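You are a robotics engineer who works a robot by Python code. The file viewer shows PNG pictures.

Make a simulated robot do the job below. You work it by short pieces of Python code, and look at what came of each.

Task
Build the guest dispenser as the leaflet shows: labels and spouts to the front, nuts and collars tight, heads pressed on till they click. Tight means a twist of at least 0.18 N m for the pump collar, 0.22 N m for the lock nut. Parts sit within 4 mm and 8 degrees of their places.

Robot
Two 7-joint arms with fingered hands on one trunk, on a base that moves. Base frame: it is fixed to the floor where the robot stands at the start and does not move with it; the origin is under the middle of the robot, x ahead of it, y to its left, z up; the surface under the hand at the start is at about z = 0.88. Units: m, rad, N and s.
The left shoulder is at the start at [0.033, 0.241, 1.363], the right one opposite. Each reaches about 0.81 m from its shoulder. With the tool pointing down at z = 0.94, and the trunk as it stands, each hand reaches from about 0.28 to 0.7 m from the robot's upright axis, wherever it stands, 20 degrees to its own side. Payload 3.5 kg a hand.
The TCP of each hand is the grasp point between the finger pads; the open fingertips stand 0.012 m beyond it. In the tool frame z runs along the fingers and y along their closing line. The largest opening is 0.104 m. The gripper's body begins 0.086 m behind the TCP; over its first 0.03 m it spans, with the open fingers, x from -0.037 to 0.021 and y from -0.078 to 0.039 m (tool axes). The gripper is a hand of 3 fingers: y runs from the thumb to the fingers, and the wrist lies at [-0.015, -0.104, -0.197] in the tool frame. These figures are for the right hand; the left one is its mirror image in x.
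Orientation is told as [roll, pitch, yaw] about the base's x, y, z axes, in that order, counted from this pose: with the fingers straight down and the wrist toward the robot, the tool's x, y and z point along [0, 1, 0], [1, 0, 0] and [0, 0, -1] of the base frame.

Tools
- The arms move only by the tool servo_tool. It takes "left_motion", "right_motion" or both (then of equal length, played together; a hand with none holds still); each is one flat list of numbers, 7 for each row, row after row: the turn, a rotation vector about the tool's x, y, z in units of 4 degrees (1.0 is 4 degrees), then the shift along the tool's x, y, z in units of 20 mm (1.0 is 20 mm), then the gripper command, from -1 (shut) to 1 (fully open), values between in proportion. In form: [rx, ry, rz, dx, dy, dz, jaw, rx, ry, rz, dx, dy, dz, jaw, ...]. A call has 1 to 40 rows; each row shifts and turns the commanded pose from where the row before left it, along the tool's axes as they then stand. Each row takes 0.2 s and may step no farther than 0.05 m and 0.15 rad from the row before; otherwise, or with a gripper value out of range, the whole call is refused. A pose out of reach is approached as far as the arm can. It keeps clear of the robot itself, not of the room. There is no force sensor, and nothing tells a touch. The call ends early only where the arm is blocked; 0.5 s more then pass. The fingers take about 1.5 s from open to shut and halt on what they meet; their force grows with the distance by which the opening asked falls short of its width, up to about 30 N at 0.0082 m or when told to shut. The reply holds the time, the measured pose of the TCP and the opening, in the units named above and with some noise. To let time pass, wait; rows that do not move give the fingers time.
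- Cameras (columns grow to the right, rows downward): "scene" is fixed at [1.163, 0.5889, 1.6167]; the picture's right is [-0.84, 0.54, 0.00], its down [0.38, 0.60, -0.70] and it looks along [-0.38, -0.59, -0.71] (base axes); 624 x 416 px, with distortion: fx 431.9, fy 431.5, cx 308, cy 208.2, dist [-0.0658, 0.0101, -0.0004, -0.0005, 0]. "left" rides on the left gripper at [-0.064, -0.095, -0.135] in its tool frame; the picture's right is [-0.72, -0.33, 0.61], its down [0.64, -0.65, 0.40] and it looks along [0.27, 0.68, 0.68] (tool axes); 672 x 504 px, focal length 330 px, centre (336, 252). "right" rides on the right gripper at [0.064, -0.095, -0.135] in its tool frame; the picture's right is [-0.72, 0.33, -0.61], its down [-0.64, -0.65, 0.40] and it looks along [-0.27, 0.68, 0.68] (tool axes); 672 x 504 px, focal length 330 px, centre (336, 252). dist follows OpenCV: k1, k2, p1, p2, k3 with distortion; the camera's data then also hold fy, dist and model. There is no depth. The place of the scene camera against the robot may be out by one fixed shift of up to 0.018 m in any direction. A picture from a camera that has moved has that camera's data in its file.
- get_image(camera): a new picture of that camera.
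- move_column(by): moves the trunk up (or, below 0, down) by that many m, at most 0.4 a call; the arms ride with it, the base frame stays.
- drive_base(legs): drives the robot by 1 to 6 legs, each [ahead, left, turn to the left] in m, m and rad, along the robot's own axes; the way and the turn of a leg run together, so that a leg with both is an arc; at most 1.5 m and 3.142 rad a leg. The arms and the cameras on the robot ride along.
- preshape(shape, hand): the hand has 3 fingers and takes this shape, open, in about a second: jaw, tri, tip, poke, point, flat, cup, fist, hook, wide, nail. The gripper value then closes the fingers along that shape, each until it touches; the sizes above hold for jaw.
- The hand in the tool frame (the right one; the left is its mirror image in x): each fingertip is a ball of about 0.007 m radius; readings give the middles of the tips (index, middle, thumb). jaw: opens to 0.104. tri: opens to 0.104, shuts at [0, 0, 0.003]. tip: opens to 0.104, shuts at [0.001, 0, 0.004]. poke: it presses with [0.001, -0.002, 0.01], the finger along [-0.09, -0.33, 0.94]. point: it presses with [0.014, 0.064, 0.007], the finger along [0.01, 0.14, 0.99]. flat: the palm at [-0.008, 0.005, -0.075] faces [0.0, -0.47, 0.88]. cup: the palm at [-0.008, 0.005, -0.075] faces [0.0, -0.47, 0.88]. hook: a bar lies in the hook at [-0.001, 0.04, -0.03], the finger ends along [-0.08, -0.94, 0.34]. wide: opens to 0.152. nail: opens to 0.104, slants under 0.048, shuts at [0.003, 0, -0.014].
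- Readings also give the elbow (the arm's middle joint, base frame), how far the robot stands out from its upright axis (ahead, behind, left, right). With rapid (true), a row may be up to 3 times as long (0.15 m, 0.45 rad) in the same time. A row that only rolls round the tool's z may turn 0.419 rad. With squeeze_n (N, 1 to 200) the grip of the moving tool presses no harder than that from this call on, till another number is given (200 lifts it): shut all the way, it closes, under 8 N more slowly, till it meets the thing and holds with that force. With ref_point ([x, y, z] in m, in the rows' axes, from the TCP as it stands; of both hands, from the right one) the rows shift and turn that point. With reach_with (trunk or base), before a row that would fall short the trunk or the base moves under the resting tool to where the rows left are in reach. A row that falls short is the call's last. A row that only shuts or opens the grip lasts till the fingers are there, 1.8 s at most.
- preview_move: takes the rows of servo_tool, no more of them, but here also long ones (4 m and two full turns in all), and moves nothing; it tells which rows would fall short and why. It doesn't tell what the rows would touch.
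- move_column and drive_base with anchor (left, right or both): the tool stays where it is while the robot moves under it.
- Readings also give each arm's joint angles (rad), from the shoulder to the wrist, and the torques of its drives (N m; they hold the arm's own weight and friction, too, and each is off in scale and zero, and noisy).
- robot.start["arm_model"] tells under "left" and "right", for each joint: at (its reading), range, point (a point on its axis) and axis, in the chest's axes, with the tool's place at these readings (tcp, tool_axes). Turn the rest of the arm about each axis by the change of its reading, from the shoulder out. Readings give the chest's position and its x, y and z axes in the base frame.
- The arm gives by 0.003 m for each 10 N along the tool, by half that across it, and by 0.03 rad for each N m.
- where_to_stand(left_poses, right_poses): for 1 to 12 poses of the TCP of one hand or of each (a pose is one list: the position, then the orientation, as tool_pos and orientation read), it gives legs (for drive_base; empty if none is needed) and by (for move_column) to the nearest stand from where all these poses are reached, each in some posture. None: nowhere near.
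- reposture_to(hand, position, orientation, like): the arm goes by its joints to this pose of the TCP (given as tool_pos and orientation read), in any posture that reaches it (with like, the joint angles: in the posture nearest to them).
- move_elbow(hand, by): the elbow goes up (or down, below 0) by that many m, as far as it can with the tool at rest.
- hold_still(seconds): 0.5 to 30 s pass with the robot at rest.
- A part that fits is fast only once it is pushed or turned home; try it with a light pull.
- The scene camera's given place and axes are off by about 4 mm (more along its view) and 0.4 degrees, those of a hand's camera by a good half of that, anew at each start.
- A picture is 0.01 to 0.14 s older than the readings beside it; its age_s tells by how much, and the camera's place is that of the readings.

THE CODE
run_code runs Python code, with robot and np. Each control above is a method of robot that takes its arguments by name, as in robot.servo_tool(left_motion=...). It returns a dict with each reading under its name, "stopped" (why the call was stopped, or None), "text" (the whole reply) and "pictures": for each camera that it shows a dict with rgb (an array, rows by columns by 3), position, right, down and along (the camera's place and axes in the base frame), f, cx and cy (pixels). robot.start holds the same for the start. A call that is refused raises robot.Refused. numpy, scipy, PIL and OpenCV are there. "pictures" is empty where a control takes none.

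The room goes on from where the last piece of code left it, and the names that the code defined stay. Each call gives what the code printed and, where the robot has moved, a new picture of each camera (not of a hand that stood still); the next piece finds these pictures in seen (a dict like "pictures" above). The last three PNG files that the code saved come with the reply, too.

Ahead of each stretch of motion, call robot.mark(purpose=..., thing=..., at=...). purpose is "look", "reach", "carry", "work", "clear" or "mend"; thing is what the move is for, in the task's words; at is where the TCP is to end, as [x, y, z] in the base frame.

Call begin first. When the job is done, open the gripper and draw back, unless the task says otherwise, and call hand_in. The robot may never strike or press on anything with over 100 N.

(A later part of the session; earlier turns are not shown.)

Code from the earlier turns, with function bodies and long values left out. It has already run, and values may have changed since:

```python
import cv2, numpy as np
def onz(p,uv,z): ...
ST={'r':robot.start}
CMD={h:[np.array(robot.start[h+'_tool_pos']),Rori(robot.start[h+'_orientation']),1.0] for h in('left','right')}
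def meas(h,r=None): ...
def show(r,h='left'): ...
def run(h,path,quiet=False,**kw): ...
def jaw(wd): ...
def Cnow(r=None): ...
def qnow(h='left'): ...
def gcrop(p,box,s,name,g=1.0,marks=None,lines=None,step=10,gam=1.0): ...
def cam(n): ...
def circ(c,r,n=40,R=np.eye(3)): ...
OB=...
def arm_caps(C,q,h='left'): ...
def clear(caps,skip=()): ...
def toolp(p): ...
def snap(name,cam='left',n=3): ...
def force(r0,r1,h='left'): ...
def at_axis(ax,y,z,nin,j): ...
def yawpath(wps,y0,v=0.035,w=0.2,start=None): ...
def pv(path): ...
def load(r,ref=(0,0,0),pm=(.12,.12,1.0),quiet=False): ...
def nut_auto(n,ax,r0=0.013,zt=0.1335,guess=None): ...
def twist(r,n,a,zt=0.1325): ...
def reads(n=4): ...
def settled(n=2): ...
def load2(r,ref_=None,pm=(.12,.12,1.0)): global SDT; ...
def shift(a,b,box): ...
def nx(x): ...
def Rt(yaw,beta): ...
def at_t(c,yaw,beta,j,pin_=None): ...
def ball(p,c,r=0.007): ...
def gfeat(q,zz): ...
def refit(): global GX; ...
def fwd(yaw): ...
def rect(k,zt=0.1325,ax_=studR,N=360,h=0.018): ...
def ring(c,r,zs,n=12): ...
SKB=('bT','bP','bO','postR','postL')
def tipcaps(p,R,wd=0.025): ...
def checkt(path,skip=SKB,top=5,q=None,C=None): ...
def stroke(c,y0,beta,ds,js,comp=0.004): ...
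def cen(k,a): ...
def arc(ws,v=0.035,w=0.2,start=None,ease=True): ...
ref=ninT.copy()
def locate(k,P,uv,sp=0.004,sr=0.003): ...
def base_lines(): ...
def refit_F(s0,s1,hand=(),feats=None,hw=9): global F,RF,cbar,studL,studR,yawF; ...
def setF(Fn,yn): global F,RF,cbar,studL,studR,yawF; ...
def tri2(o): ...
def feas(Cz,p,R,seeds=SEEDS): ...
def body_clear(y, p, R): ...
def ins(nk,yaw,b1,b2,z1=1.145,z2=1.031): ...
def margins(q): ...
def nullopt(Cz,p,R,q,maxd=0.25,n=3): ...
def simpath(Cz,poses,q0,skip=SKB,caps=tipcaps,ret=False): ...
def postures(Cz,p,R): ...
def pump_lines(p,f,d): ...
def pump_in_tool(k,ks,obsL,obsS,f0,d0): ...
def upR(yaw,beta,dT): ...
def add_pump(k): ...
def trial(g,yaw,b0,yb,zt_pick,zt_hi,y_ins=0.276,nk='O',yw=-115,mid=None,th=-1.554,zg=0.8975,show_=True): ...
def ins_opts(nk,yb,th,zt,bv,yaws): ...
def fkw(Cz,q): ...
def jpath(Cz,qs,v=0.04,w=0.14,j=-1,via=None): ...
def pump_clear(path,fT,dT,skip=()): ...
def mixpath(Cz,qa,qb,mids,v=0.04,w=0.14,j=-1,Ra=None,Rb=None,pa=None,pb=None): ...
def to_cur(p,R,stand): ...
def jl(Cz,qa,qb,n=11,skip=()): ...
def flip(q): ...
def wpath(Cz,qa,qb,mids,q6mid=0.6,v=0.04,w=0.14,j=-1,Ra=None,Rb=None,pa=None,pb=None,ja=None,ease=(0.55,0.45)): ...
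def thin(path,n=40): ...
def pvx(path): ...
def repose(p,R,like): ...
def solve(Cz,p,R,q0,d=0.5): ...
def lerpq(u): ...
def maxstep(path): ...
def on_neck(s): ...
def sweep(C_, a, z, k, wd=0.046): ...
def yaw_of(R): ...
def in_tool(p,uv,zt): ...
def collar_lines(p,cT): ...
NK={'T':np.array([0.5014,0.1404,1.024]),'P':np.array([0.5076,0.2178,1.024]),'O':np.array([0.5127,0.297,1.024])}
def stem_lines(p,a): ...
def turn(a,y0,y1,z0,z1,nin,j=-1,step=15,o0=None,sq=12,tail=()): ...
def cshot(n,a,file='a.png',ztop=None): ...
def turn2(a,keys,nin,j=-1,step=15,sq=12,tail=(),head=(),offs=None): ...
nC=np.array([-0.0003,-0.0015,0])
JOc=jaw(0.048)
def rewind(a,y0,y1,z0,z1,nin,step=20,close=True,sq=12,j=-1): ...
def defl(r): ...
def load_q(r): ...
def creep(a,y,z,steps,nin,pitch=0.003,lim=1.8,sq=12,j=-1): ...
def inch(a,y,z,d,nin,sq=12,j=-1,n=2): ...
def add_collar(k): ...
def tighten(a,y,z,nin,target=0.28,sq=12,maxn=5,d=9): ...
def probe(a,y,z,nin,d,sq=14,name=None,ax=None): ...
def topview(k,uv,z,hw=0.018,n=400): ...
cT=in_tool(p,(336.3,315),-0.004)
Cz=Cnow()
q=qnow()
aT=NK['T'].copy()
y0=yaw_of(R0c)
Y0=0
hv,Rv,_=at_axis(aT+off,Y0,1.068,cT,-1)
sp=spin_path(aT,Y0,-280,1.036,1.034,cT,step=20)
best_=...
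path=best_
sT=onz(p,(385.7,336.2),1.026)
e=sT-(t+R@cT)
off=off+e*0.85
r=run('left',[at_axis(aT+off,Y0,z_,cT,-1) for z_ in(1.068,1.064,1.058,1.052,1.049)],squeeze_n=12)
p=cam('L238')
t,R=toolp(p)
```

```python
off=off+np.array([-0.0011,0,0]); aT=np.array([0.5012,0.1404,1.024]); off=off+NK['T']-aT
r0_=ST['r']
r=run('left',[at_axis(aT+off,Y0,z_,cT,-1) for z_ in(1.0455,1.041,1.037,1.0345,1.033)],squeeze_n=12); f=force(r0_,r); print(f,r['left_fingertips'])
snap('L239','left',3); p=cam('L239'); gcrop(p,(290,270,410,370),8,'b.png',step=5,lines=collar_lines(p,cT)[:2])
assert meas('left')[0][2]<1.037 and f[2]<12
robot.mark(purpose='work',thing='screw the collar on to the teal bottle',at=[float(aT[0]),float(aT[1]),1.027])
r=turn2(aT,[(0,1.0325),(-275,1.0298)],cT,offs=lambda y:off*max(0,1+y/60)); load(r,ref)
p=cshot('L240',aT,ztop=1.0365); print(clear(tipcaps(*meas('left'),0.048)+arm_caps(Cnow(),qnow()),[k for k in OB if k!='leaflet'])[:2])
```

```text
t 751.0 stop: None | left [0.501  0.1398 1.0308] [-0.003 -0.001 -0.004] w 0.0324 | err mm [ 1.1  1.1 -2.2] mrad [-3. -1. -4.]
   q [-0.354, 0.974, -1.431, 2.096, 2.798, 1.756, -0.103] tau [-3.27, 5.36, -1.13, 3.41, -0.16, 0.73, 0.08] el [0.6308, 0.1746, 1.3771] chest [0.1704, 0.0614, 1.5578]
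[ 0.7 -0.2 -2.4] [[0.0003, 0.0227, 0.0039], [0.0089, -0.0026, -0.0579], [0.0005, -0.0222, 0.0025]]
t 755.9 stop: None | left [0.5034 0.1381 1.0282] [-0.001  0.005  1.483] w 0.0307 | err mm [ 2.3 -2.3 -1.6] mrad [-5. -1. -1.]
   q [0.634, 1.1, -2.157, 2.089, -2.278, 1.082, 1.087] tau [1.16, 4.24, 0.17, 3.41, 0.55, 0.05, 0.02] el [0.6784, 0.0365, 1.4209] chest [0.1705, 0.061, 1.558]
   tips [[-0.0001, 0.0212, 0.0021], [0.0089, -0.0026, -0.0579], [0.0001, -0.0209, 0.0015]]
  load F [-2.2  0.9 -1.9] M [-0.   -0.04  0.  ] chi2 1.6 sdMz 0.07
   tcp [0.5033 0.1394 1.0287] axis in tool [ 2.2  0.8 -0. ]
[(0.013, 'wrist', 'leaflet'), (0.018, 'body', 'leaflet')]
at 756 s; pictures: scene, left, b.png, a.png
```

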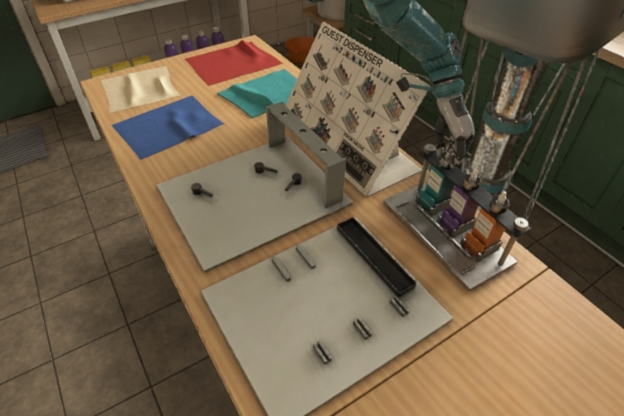

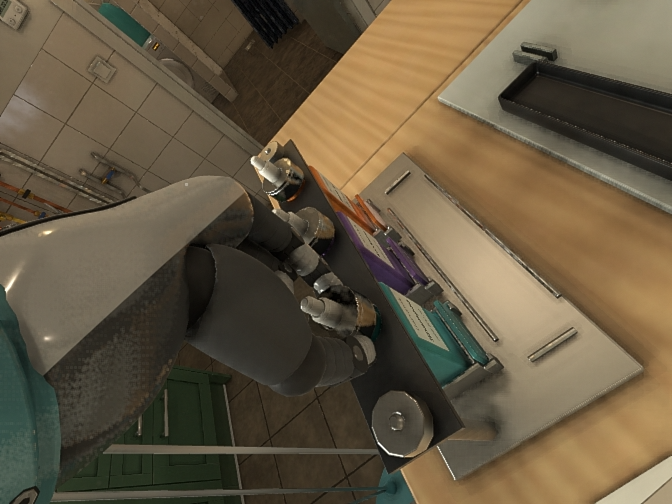

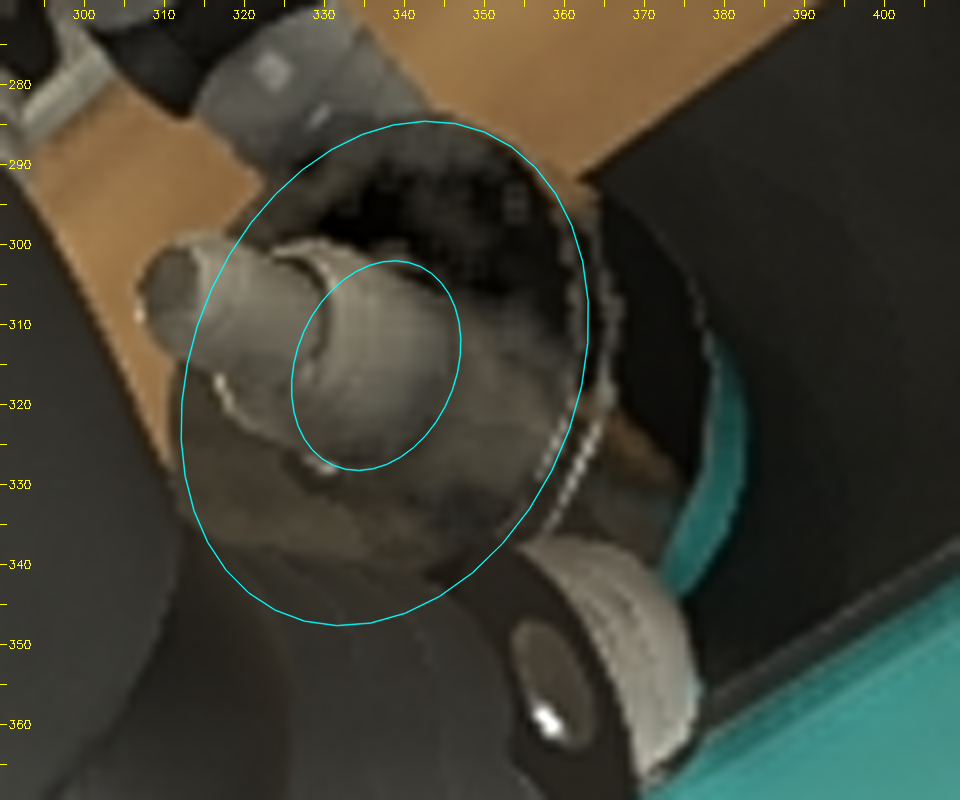

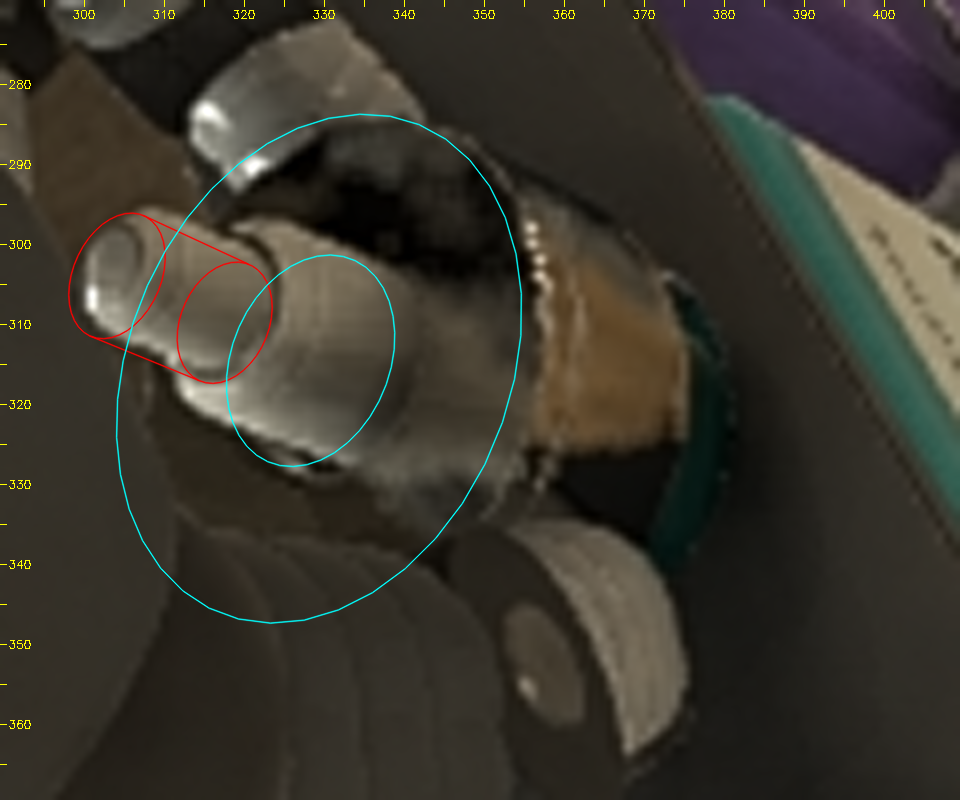

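```python
r=rewind(aT,-275,-5,1.0298,1.0295,nC)
r=turn2(aT,[(-5,1.0295),(-255,1.027)],nC); print(defl(r)); load(r,ref)
p=cshot('L241',aT,ztop=1.0315); print(clear(tipcaps(*meas('left'),0.048)+arm_caps(Cnow(),qnow()),[k for k in OB if k!='leaflet'])[:2])
```

```text
t 762.0 stop: None | left [0.5035 0.1418 1.03  ] [-0.005 -0.003 -0.087] w 0.033 | err mm [0.8 1.2 0.5] mrad [-5. -3.  0.]
   q [-0.904, 0.806, -0.764, 2.068, 2.505, 1.524, -0.496] tau [-4.92, 2.43, -0.79, 2.8, -0.38, 0.63, 0.11] el [0.5873, 0.268, 1.4047] chest [0.1696, 0.0606, 1.5601]
   tips [[-0.0012, 0.0209, 0.0027], [0.009, -0.0036, -0.0493], [0.0008, -0.0229, 0.003]]
t 767.1 stop: None | left [0.5022 0.1426 1.028 ] [0.002 0.004 1.834] w 0.0291 | err mm [1.7 0.8 1. ] mrad [-4.  1.  1.]
   q [0.714, 1.176, -2.238, 2.049, -2.117, 0.817, 1.183] tau [0.87, 5.89, -0.73, 3.01, 0.48, 0.38, 0.11] el [0.6924, 0.0436, 1.444] chest [0.171, 0.0609, 1.559]
   tips [[-0.0002, 0.0203, 0.0039], [0.0096, -0.0028, -0.0576], [0.0008, -0.0229, 0.003]]
(np.float64(-0.5), np.float64(0.30000000000000004))
  load F [-0.8  1.9 -1.6] M [-0.07 -0.01  0.03] chi2 2.8 sdMz 0.07
   tcp [0.5014 0.143  1.0274] axis in tool [ 0.9 -2.5  0. ]
[(0.021, 'wrist', 'leaflet'), (0.027, 'body', 'leaflet')]
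at 767 s; pictures: scene, left, a.png
```

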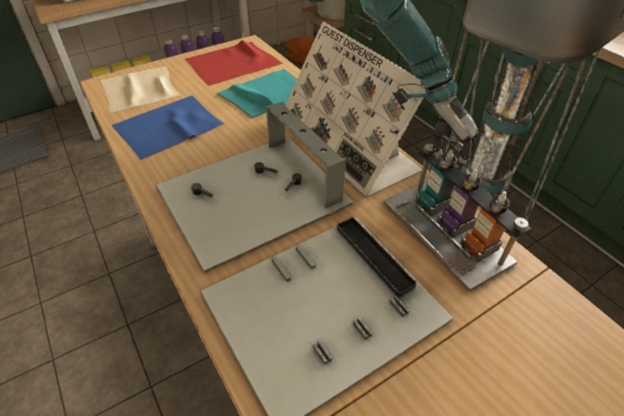

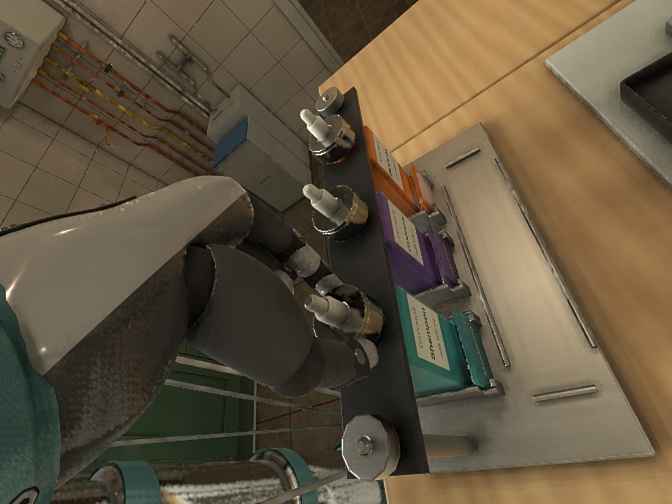

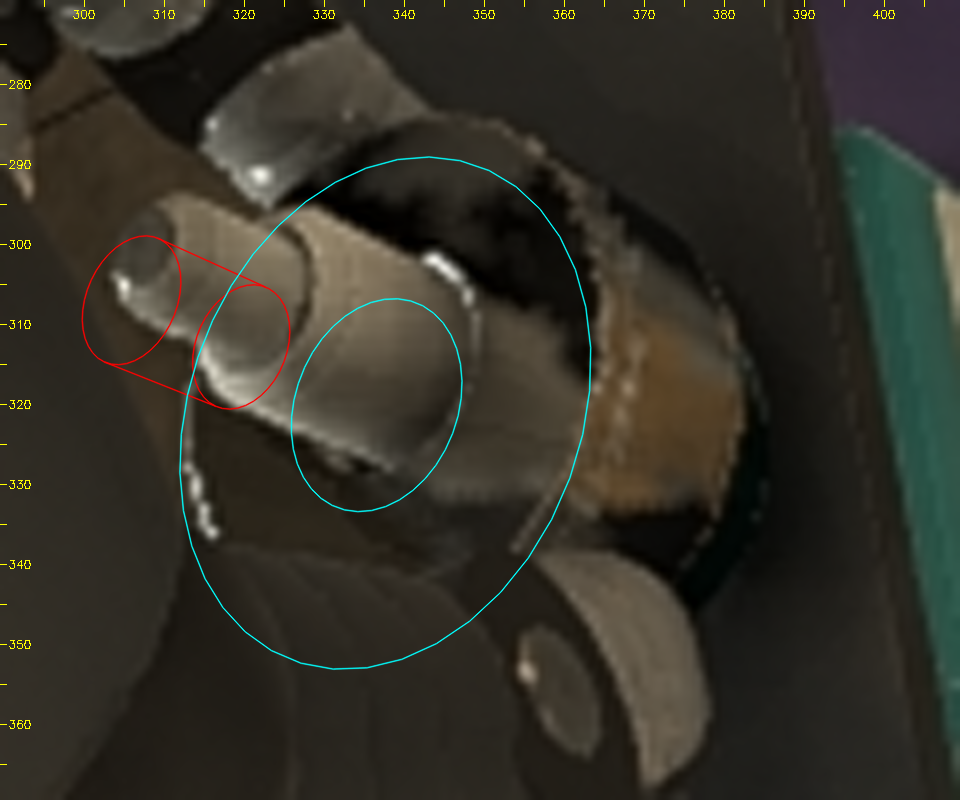

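```python
r=rewind(aT,-255,-25,1.0265,1.026,nC)
y,z=creep(aT,-25,1.026,[56,28,28,28,28,28],nC,lim=1.5)
p=cshot('L242',aT,ztop=1.030); print(ST['r']['left_fingertips'])
```

```text
t 773.0 stop: None | left [0.5016 0.1424 1.0263] [-0.004 -0.002 -0.434] w 0.0307 | err mm [-1.1  2.4  0.3] mrad [-4. -0.  2.]
   q [-0.915, 0.89, -0.853, 2.021, 2.314, 1.403, -0.597] tau [-5.84, 3.51, -1.06, 2.92, -0.36, 0.56, 0.09] el [0.6061, 0.262, 1.4164] chest [0.1709, 0.0611, 1.5591]
   tips [[-0.0002, 0.0212, 0.0042], [0.0091, -0.0039, -0.0517], [0.0004, -0.0231, 0.0026]]
yaw -81 z 1.0262 twist defl 0.4 side -0.2 w 0.0312 load F [-0.3  0.4 -0.2] M [ 0.04 -0.    0.04] chi2 1.2 sdMz 0.07
yaw -109 z 1.0259 twist defl 0.4 side -0.2 w 0.0312 load F [-1.   0.4 -1.6] M [-0.02  0.    0.04] chi2 0.7 sdMz 0.07
yaw -137 z 1.0259 twist defl 0.4 side -0.2 w 0.0305 load F [-0.4  0.7  0.7] M [ 0.02  0.06 -0.03] chi2 2.7 sdMz 0.07
yaw -165 z 1.0263 twist defl 0.1 side -0.5 w 0.0299 load F [-0.1  0.8 -0.7] M [-0.05  0.04  0.01] chi2 2.0 sdMz 0.08
yaw -193 z 1.0257 twist defl 0.1 side -0.6 w 0.0287 load F [-0.9  1.  -3.9] M [-0.    0.02 -0.04] chi2 0.7 sdMz 0.08
yaw -221 z 1.0241 twist defl -0.2 side -0.3 w 0.0296 load F [-1.3  2.  -4.1] M [-0.08  0.03 -0.  ] chi2 2.5 sdMz 0.07
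   tcp [0.5014 0.1429 1.025 ] axis in tool [ 2.  -1.5  0. ]
[[-0.0008, 0.0203, 0.0041], [0.0082, -0.0024, -0.0581], [0.0002, -0.0218, 0.0024]]
at 780 s; pictures: scene, left, a.png
```

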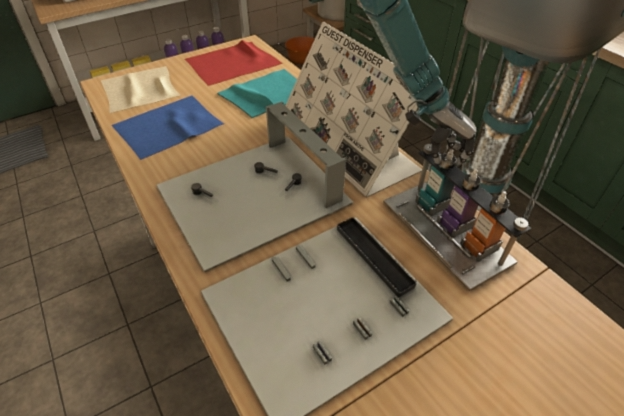

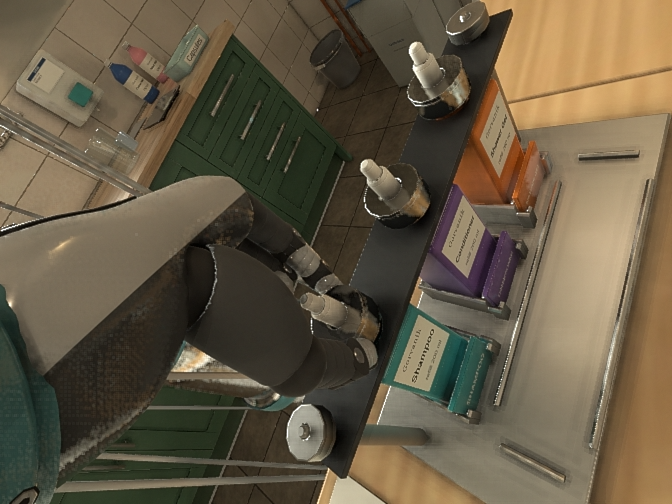

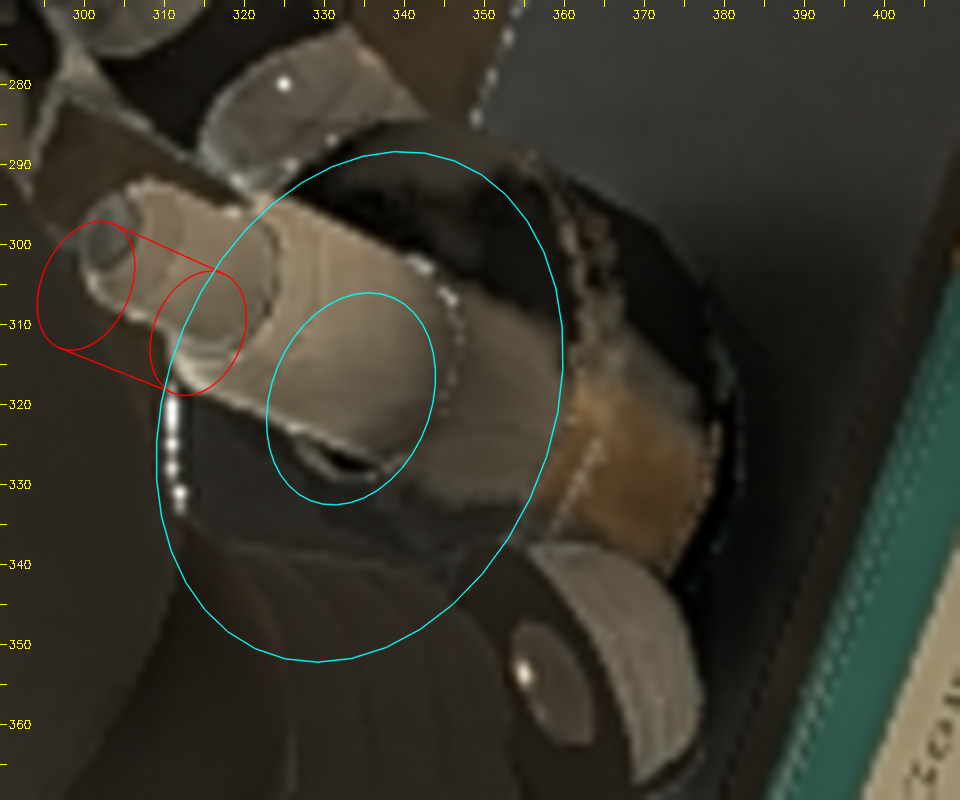

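```python
y,z=creep(aT,y,z+0.0008,[16,16],nC,lim=1.3,pitch=0.0)
p=cshot('L243',aT,ztop=1.030); print(ST['r']['left_fingertips'])
```

```text
yaw -237 z 1.0244 twist defl 0.2 side -0.5 w 0.0291 load F [-0.5  0.9  0.9] M [-0.04  0.01  0.07] chi2 2.4 sdMz 0.07
yaw -253 z 1.0245 twist defl 1.0 side -0.7 w 0.0297 load F [-1.2  1.3 -0.7] M [-0.04 -0.03  0.02] chi2 1.4 sdMz 0.07
   tcp [0.5014 0.1433 1.025 ] axis in tool [ 1.1 -2.7  0. ]
[[-0.0002, 0.0205, 0.0042], [0.0082, -0.0024, -0.0581], [-0.0011, -0.0226, 0.0028]]
at 782 s; pictures: scene, left, a.png
```

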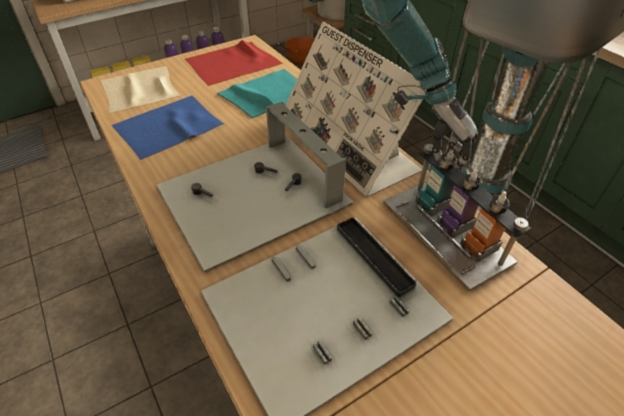

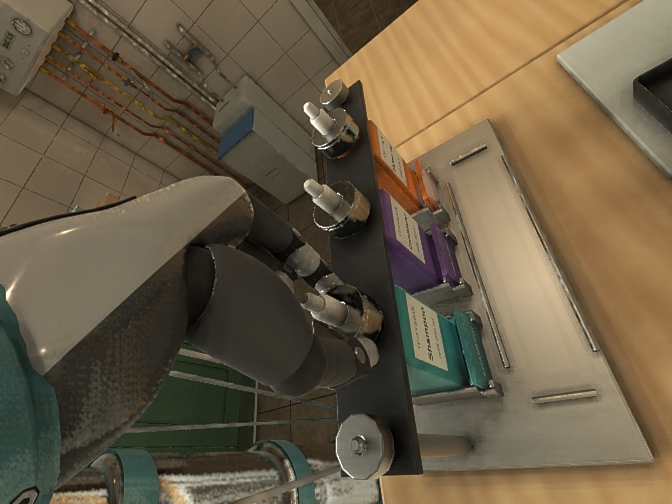

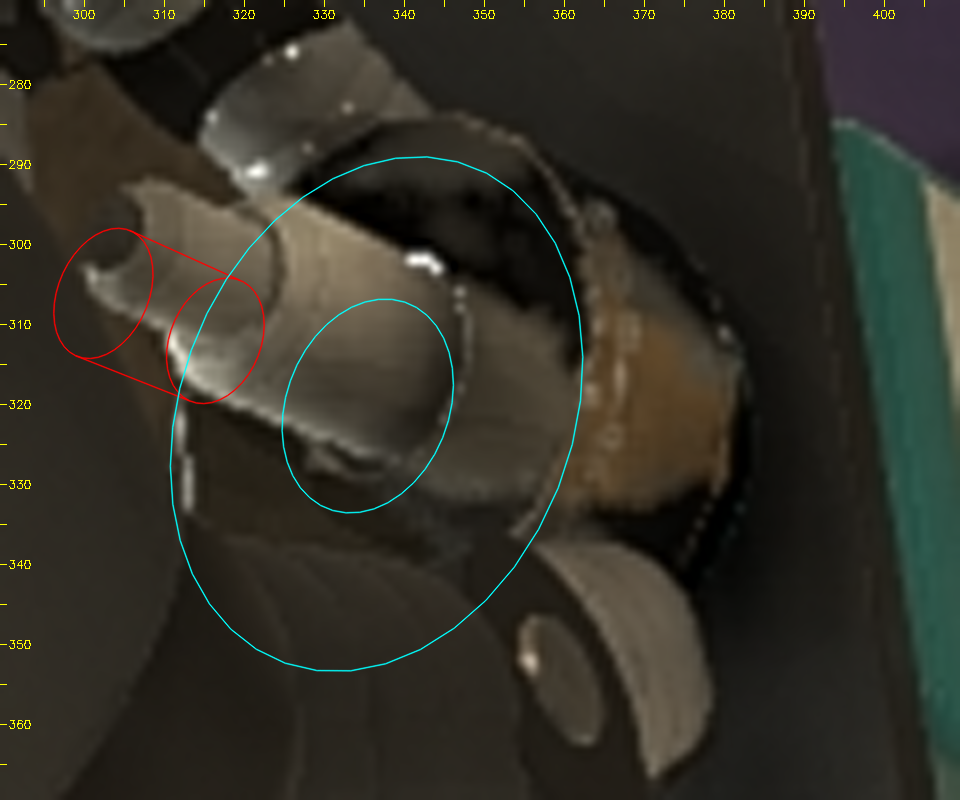

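```python
aT=np.array([0.5012,0.1412,1.024])
r=rewind(aT,-253,-120,1.0255,1.0255,nC)
y,z=creep(aT,-120,1.0255,[24,18,18,18,18],nC,lim=1.5,pitch=0.002)
p=cshot('L244',aT,ztop=1.030); print(ST['r']['left_fingertips'])
```

```text
t 786.0 stop: None | left [0.501  0.1426 1.0266] [-0.001  0.    -2.095] w 0.0292 | err mm [0.3 2.8 1.1] mrad [ 1.  1. -1.]
   q [-0.913, 1.269, -0.885, 1.829, 1.36, 0.625, -0.869] tau [-4.08, 5.54, -1.07, 1.81, -0.16, 0.55, 0.04] el [0.6788, 0.1944, 1.4798] chest [0.1701, 0.0597, 1.5595]
   tips [[0.0001, 0.0208, 0.0033], [0.008, -0.0049, -0.0552], [0.0004, -0.0214, 0.0025]]
yaw -144 z 1.0271 twist defl 2.2 side -1.8 w 0.0291 load F [-0.9  0.9 -0.2] M [-0.02  0.03 -0.13] chi2 2.1 sdMz 0.07
   tcp [0.5012 0.142  1.027 ] axis in tool [0.6 0.5 0. ]
[[0.0003, 0.0212, 0.0042], [0.0088, -0.0016, -0.0588], [-0.0039, -0.0215, 0.0031]]
at 787 s; pictures: scene, left, a.png
```

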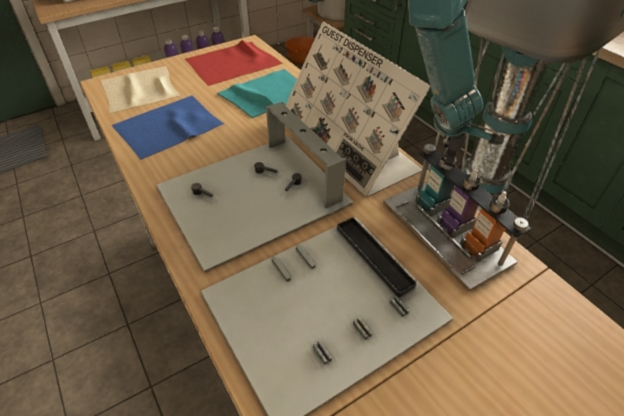

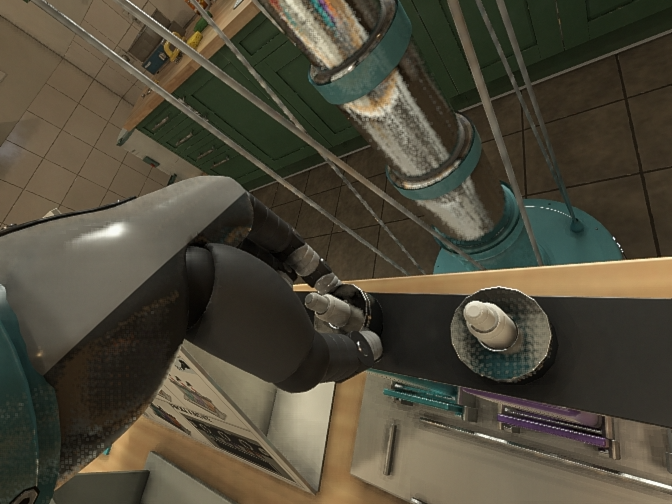

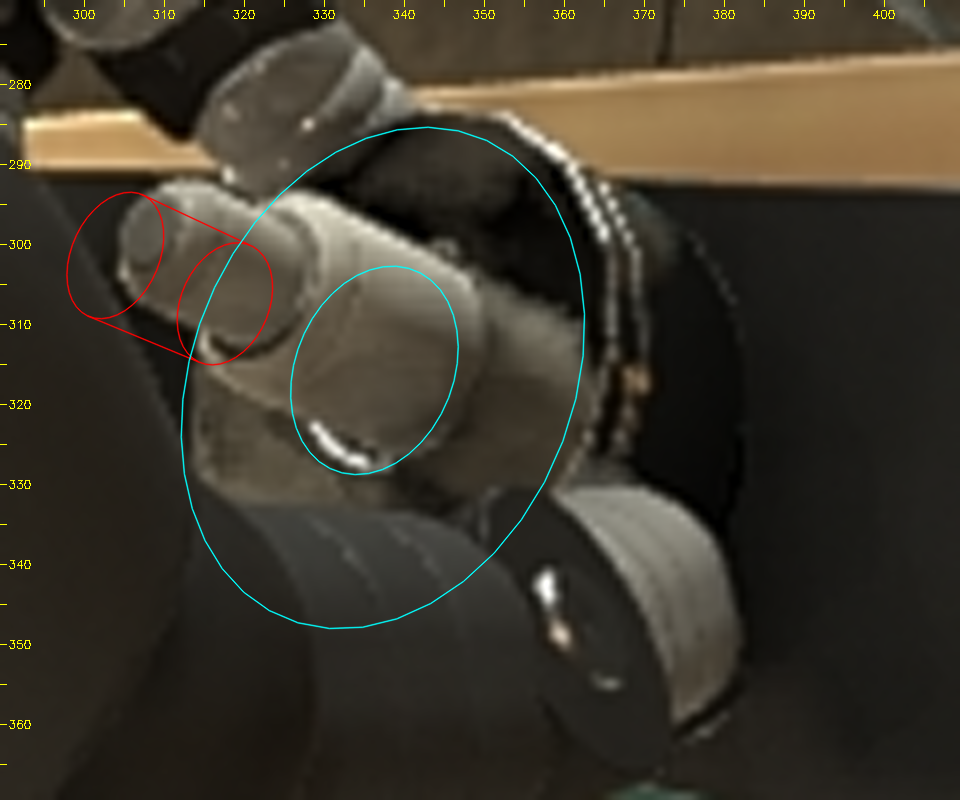

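```python
y=tighten(aT,y,z,nC,target=0.30,maxn=3); rS=ST['r']; show(rS); print(rS['left_fingertips'])
```

```text
load F [-1.6  1.2 -1.2] M [-0.18 -0.19 -0.02] chi2 4.8 sdMz 0.05
yaw -153 [[0.3, 20.1, 3.9], [-3.4, -21.3, 1.9]] q7 -0.12   load F [-1.4  1.8 -1.6] M [-0.11 -0.03 -0.26] chi2 1.4 sdMz 0.05
yaw -162 [[0.3, 20.1, 3.9], [-4.1, -20.8, 2.8]] q7 -0.22   load F [-1.7  1.4 -1.7] M [-0.1  -0.04 -0.38] chi2 3.5 sdMz 0.06
t 790.1 stop: None | left [0.5017 0.1424 1.027 ] [ 0.005 -0.003 -2.816] w 0.0291 | err mm [1.8 1.9 1.6] mrad [-6.  1. 11.]
   q [-0.536, 1.4, -1.148, 1.84, 0.613, 0.288, -0.586] tau [-2.28, 7.14, -1.49, 1.9, -0.45, 0.35, -0.22] el [0.6964, 0.1515, 1.4877] chest [0.1705, 0.0602, 1.5605]
[[0.0003, 0.0201, 0.0039], [0.0083, -0.0022, -0.0591], [-0.0041, -0.0208, 0.0028]]
at 790 s; pictures: scene, left
```

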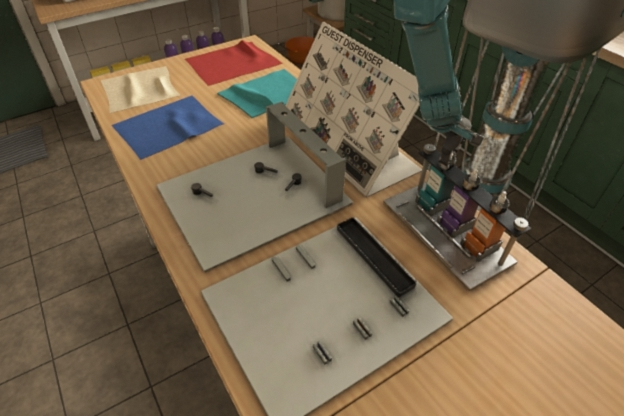

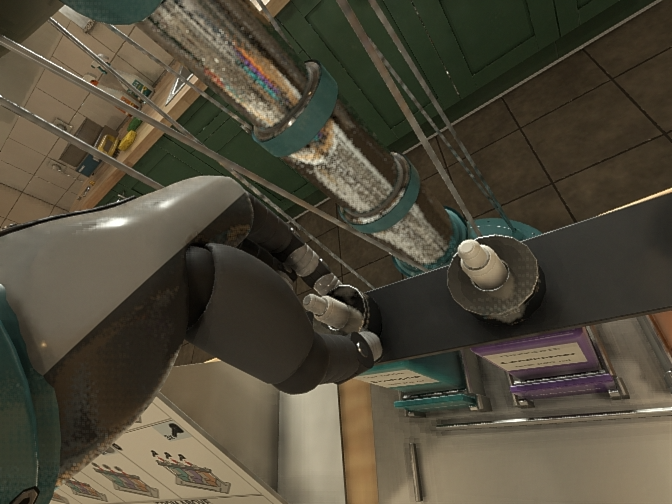

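```python
add_collar('T')
aR=np.array([0.4985,0.0835,1.0217])
for k in('L238','L240','L242','L243'):
    a_,X=nut_auto(k,aR,zt=0.133); t,R=toolp(cam(k)); print('   ',t+R@X)
Cz=Cnow(); q=qnow(); P0,R0c,_=CMD['left']; nR=np.array([-0.0018,-0.001,0]); YR=-150
pR,RR,_=at_axis(aR,YR,1.0205,nR,0)
path=[(P0,R0c,JOc)]+yawpath([(P0+[0,0,0.032],y,JOc),(P0+[-0.001,-0.012,0.05],y+3,JOc),(pR+[0,0.008,0.05],YR-3,jaw(0.042)),(pR+[0,0,0.025],YR,jaw(0.04)),(pR,YR,jaw(0.04))],y,v=0.02,w=0.12,start=(P0,R0c,JOc))
print(len(path),simpath(Cz,path[4:],q,SKB+('bar',)),pv(path))
for yw in(-150,-165,-185): print(clear(tipcaps(*at_axis(aR,yw,1.021,nR,0)[:2],0.04),SKB+('bar',))[:3])
```

```text
L238 angle 6.9 score 0.72 uv [449.3 272.6] in tool [-0.0567 -0.002   0.0279]
    [0.5005 0.0837 1.0217]
L240 angle 7.9 score 0.24 uv [396.1 421.8] in tool [-0.0012 -0.0556  0.0073]
    [0.4996 0.0839 1.0217]
L242 angle 8.3 score 0.52 uv [303.8 430.5] in tool [ 0.0455 -0.0368  0.0036]
    [0.4993 0.0844 1.0217]
L243 angle 8.6 score 0.63 uv [358.1 445.1] in tool [ 0.0185 -0.0561  0.0036]
    [0.5001 0.0842 1.0217]
10 ((0.35, 4, 0), 'step 0.27', (0.009, 'palm2', 'leaflet', 4), array([-0.1 ,  1.39, -1.51,  1.87,  1.05,  0.29, -0.76])) every row is in reach
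[(0.01, 'palm2', 'leaflet'), (0.02, 'midt', 'leaflet'), (0.024, 'th', 'cT')]
[(0.014, 'palm2', 'leaflet'), (0.027, 'midt', 'leaflet'), (0.032, 'th', 'cT')]
[(0.018, 'palm2', 'leaflet'), (0.036, 'body', 'leaflet'), (0.038, 'midt', 'leaflet')]
at 790 s; pictures: scene
```

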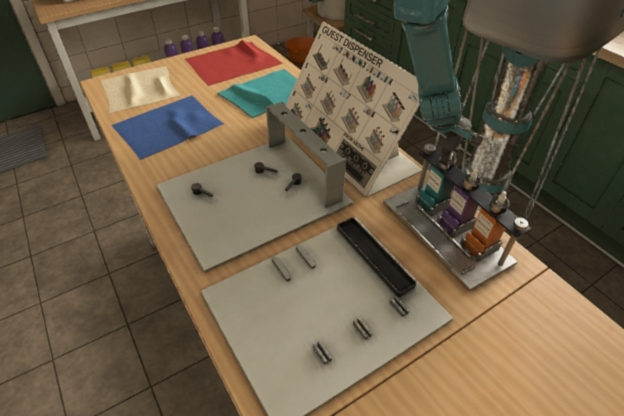

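```python
aR=np.array([0.4998,0.084,1.0217]); YR=-164
pR,RR,_=at_axis(aR,YR,1.0205,nR,0)
path=[(P0,R0c,JOc)]+yawpath([(P0+[0,0,0.03],y,JOc),(P0+[-0.001,-0.012,0.046],y,JOc),(pR+[0,0.01,0.05],YR,jaw(0.042)),(pR+[0,0.001,0.025],YR,jaw(0.04)),(pR,YR,jaw(0.04))],y,v=0.018,w=0.12,start=(P0,R0c,JOc))
print(len(path),simpath(Cz,path[4:],q,SKB+('bar',)),pv(path))
robot.mark(purpose='reach',thing='right lock nut, to check that it is tight',at=[float(x) for x in pR])
r=run('left',path,squeeze_n=14); print(r['left_fingertips']); load2(r)
snap('L245','left',4); a0,nT_=nut_auto('L245',aR,zt=0.133); p=cam('L245'); t,R=toolp(p); print(t)
gcrop(p,(295,270,395,370),9,'a.png',step=5,lines=[circ(aR,0.013),circ(aR,0.003)])
```

```text
10 ((0.35, 4, 1), 'step 0.24', (0.013, 'palm2', 'leaflet', 4), array([-0.07,  1.39, -1.45,  1.86,  0.18,  0.18, -0.07])) every row is in reach
t 793.6 stop: None | left [0.4996 0.0821 1.021 ] [ 0.004  0.    -2.865] w 0.0403 | err mm [0.3 0.1 0.5] mrad [-4. -1. -3.]
   q [-0.281, 1.389, -1.223, 1.861, -0.017, 0.182, 0.103] tau [0.0, 8.52, 0.09, 2.05, 0.02, 0.63, 0.13] el [0.698, 0.1341, 1.4789] chest [0.1703, 0.0605, 1.5605]
[[0.0002, 0.0265, 0.0046], [0.009, -0.0049, -0.0471], [0.0001, -0.0284, 0.0036]]
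  load F [-0.5  0.1 -0.4] M [ 0.13 -0.12 -0.03] chi2 11.1 sdMz 0.07
L245 angle 8.1 score 0.38 uv [341.7 313.2] in tool [-0.0016  0.0014 -0.0004]
[0.5004 0.0821 1.0213]
at 794 s; pictures: scene, left, a.png
```

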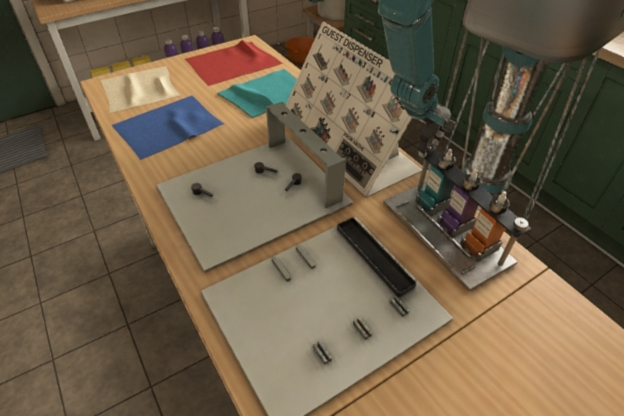

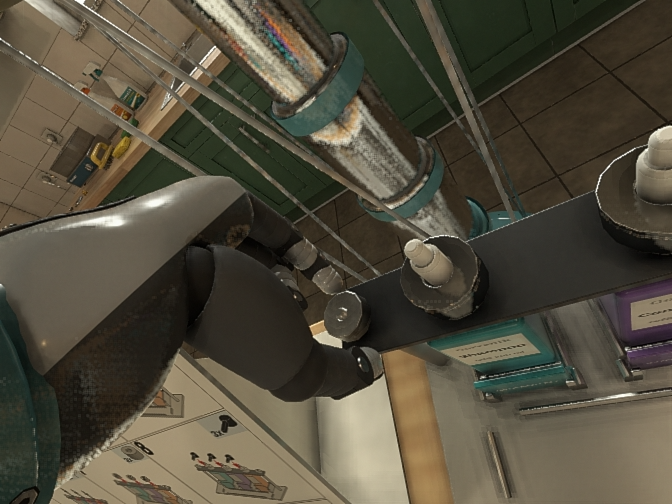

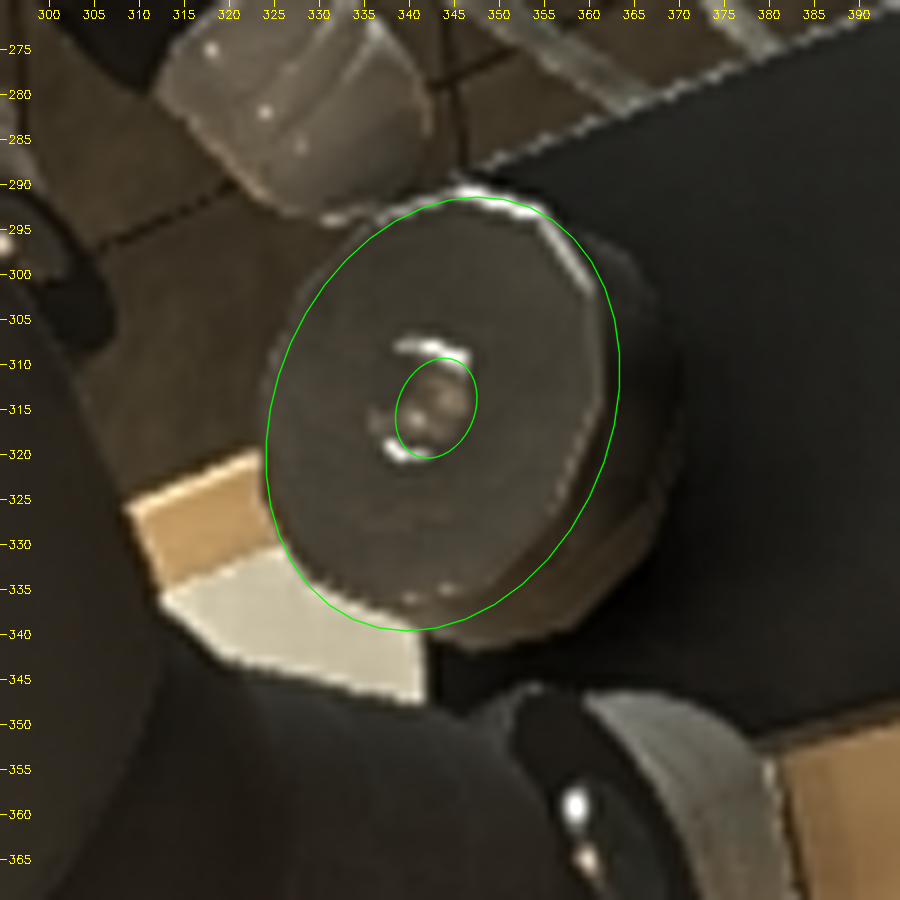

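```python
aRc=CMD['left'][0]+CMD['left'][1]@np.r_[nT_[:2],0]; nR=np.array([-0.0021,-0.0004,0]); y=YR; zR=1.0198
robot.mark(purpose='work',thing='check the right lock nut for tightness',at=[float(x) for x in aR])
r=run('left',[at_axis(aRc,y,zR,nR,jaw(0.033)),at_axis(aRc,y,zR,nR,-1),at_axis(aRc,y-6,zR,nR,-1),at_axis(aRc,y-12,zR,nR,-1)],squeeze_n=16); y-=12; print(r['left_fingertips']); load2(r)
snap('L246','left',4); nut_auto('L246',aR,zt=0.133)
assert 1.0195<meas('left')[0][2]<1.0228
y,Fw,Mw=probe(aRc,y,zR,nR,9,sq=30,name='L247',ax=aR); print(ST['r']['left_joint torques'],ST['r']['left_grip_width'])
p=cam('L247'); gcrop(p,(295,270,395,370),9,'a.png',step=5)
```

```text
t 796.1 stop: None | left [0.498  0.0797 1.0215] [ 0.011  0.003 -3.068] w 0.0198 | err mm [ 0.7 -1.4  1.7] mrad [-11.  -4.   4.]
   q [0.169, 1.391, -1.66, 1.866, -0.492, 0.195, 0.475] tau [-1.71, 8.62, -2.46, 1.94, -0.05, 1.38, 0.27] el [0.701, 0.1102, 1.4814] chest [0.1702, 0.0603, 1.56]
[[0.0, 0.0153, 0.0041], [0.0086, -0.0034, -0.0572], [0.0001, -0.0167, 0.0033]]
  load F [-0.9  4.9 -0.9] M [ 0.23  0.03 -0.18] chi2 22.0 sdMz 0.06
L246 angle 8.3 score 0.8 uv [346.1 312. ] in tool [-0.0043  0.0002 -0.0003]
yaw -185 [[0.6, 14.0, 2.6], [-0.9, -14.8, 2.0]] q7 0.3 lag 5   load F [0.4 8.8 2.4] M [ 0.05  0.06 -0.2 ] chi2 2.5 sdMz 0.05
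L247 angle 10.8 score 1.04 uv [350.1 307.8] in tool [-0.0074  0.0007 -0.0003]
[-3.37, 9.13, -4.03, 2.11, 0.04, 2.39, 0.3] 0.0168
at 797 s; pictures: scene, left, a.png
```

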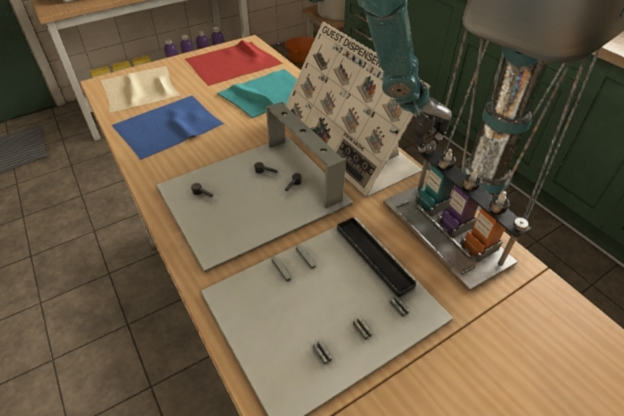

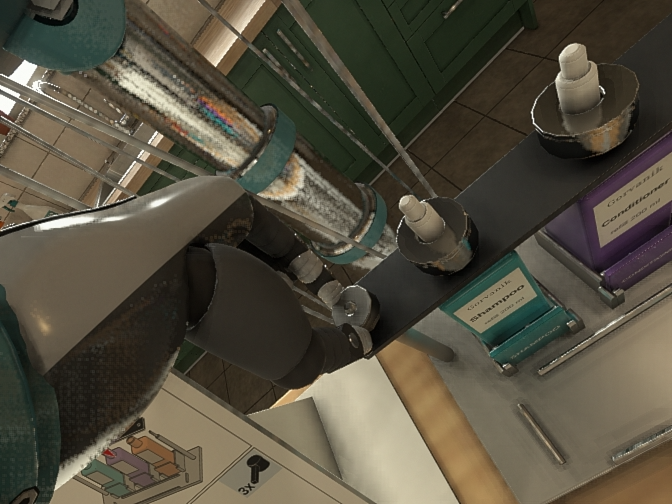

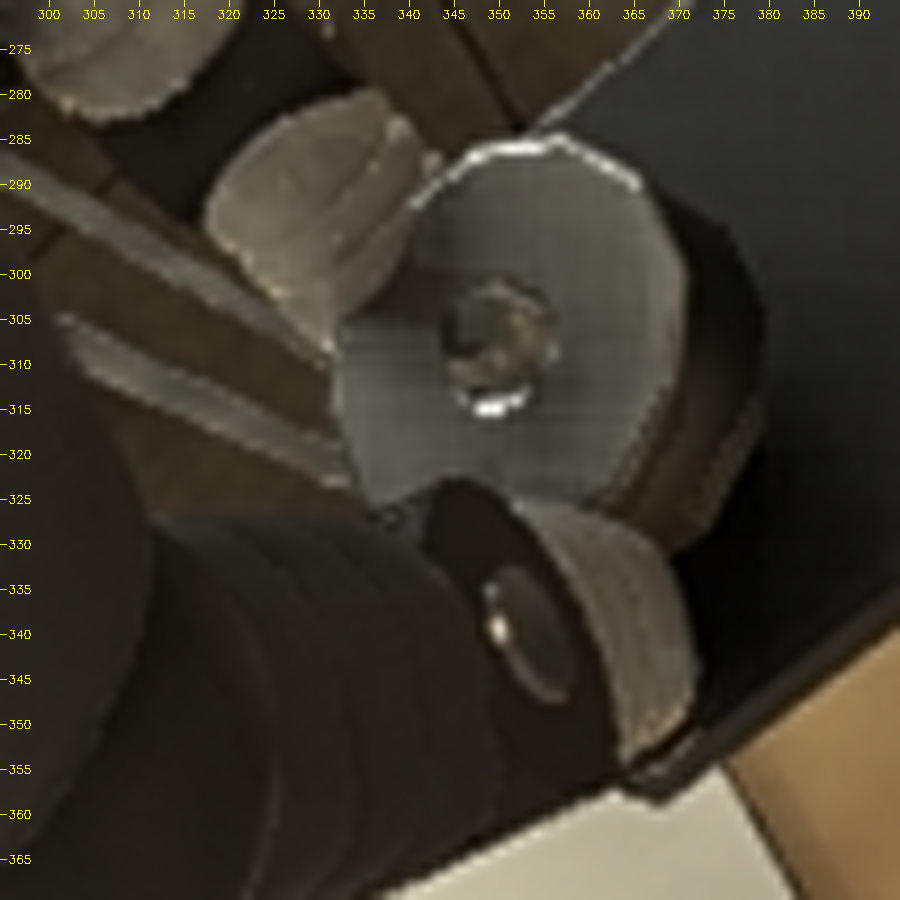

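```python
show(ST['r']); P0,R0c,_=CMD['left']
robot.mark(purpose='mend',thing='regrip the right lock nut nearer its middle',at=[float(x) for x in aR])
y=-166; nR=np.array([-0.0004,-0.0004,0])
path=[(P0,R0c,jaw(0.038)),at_axis(aRc,-178,zR,nR,jaw(0.038)),at_axis(aRc,-171,zR,nR,jaw(0.037)),at_axis(aRc,y,zR,nR,jaw(0.034))]
r=run('left',path,squeeze_n=16); print(r['left_fingertips']); load2(r)
snap('L248','left',4); a0,nT_=nut_auto('L248',aR,zt=0.133); p=cam('L248'); t,R=toolp(p); print(t,t+R@nT_)
```

```text
t 797.4 stop: None | left [0.4996 0.0762 1.0209] [0.007 0.002 3.059] w 0.0168 | err mm [ 2.6 -4.9  1.1] mrad [-7. -1.  5.]
   q [0.438, 1.368, -1.904, 1.869, -0.846, 0.244, 0.757] tau [-3.37, 9.13, -4.03, 2.11, 0.04, 2.39, 0.3] el [0.7001, 0.0915, 1.477] chest [0.1709, 0.0594, 1.5598]
t 799.6 stop: None | left [0.4989 0.0842 1.0198] [ 0.004 -0.001 -2.9  ] w 0.0338 | err mm [1.6 1.5 0. ] mrad [-4.  0. -3.]
   q [-0.192, 1.393, -1.319, 1.862, -0.061, 0.182, 0.129] tau [-0.69, 8.3, 0.57, 1.75, 0.1, 0.8, 0.04] el [0.6982, 0.1298, 1.4778] chest [0.17, 0.06, 1.5596]
[[0.0001, 0.0227, 0.0037], [0.0077, -0.0042, -0.0469], [0.0002, -0.0232, 0.0028]]
  load F [-0.3  0.1 -1.7] M [-0.17  0.13  0.06] chi2 15.1 sdMz 0.07
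L248 angle 8.4 score 0.38 uv [338.9 316.4] in tool [ 0.0003  0.0004 -0.001 ]
[0.499  0.0848 1.0207] [0.4987 0.0844 1.0217]
at 800 s; pictures: scene, left
```

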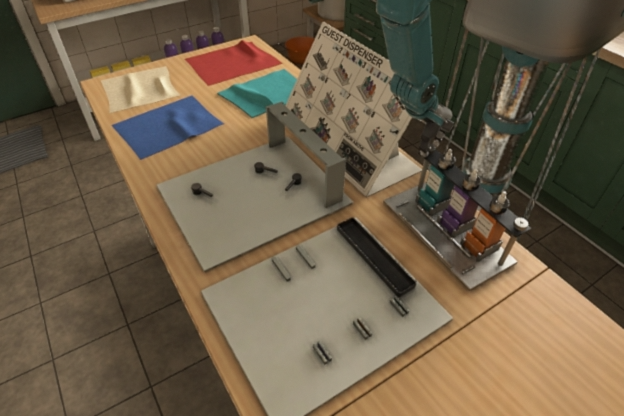

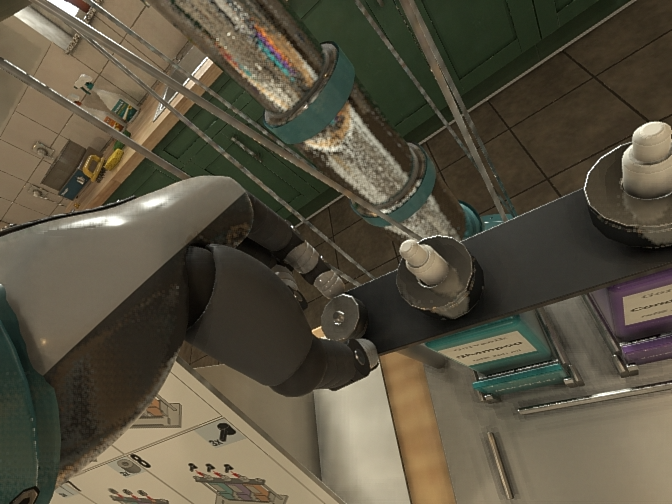

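```python
zR=1.0202; nR=np.array([0.0,-0.0004,0])
robot.mark(purpose='work',thing='check the right lock nut for tightness',at=[float(x) for x in aR])
r=run('left',[at_axis(aRc,y,zR,nR,-1),at_axis(aRc,y-6,zR,nR,-1),at_axis(aRc,y-12,zR,nR,-1)],squeeze_n=16); y-=12; print(r['left_fingertips']); load2(r)
snap('L249','left',4); a0,nT_=nut_auto('L249',aR,zt=0.133)
```

```text
t 801.5 stop: None | left [0.4984 0.087  1.0223] [ 0.003  0.002 -3.103] w 0.0205 | err mm [1.2 3.8 2.1] mrad [-3. -2.  4.]
   q [0.239, 1.391, -1.738, 1.871, -0.546, 0.201, 0.511] tau [1.72, 7.44, 1.39, 2.64, 0.13, 0.82, -0.04] el [0.7019, 0.1064, 1.479] chest [0.1702, 0.0605, 1.5596]
[[-0.0014, 0.0152, 0.0027], [0.009, -0.0031, -0.0571], [-0.0018, -0.0172, 0.0018]]
  load F [-1.6 -2.1 -0.8] M [-0.02  0.12 -0.06] chi2 3.1 sdMz 0.06
L249 angle 6.8 score 0.94 uv [338.5 319.6] in tool [0.002  0.0001 0.0006]
at 802 s; pictures: scene, left
```

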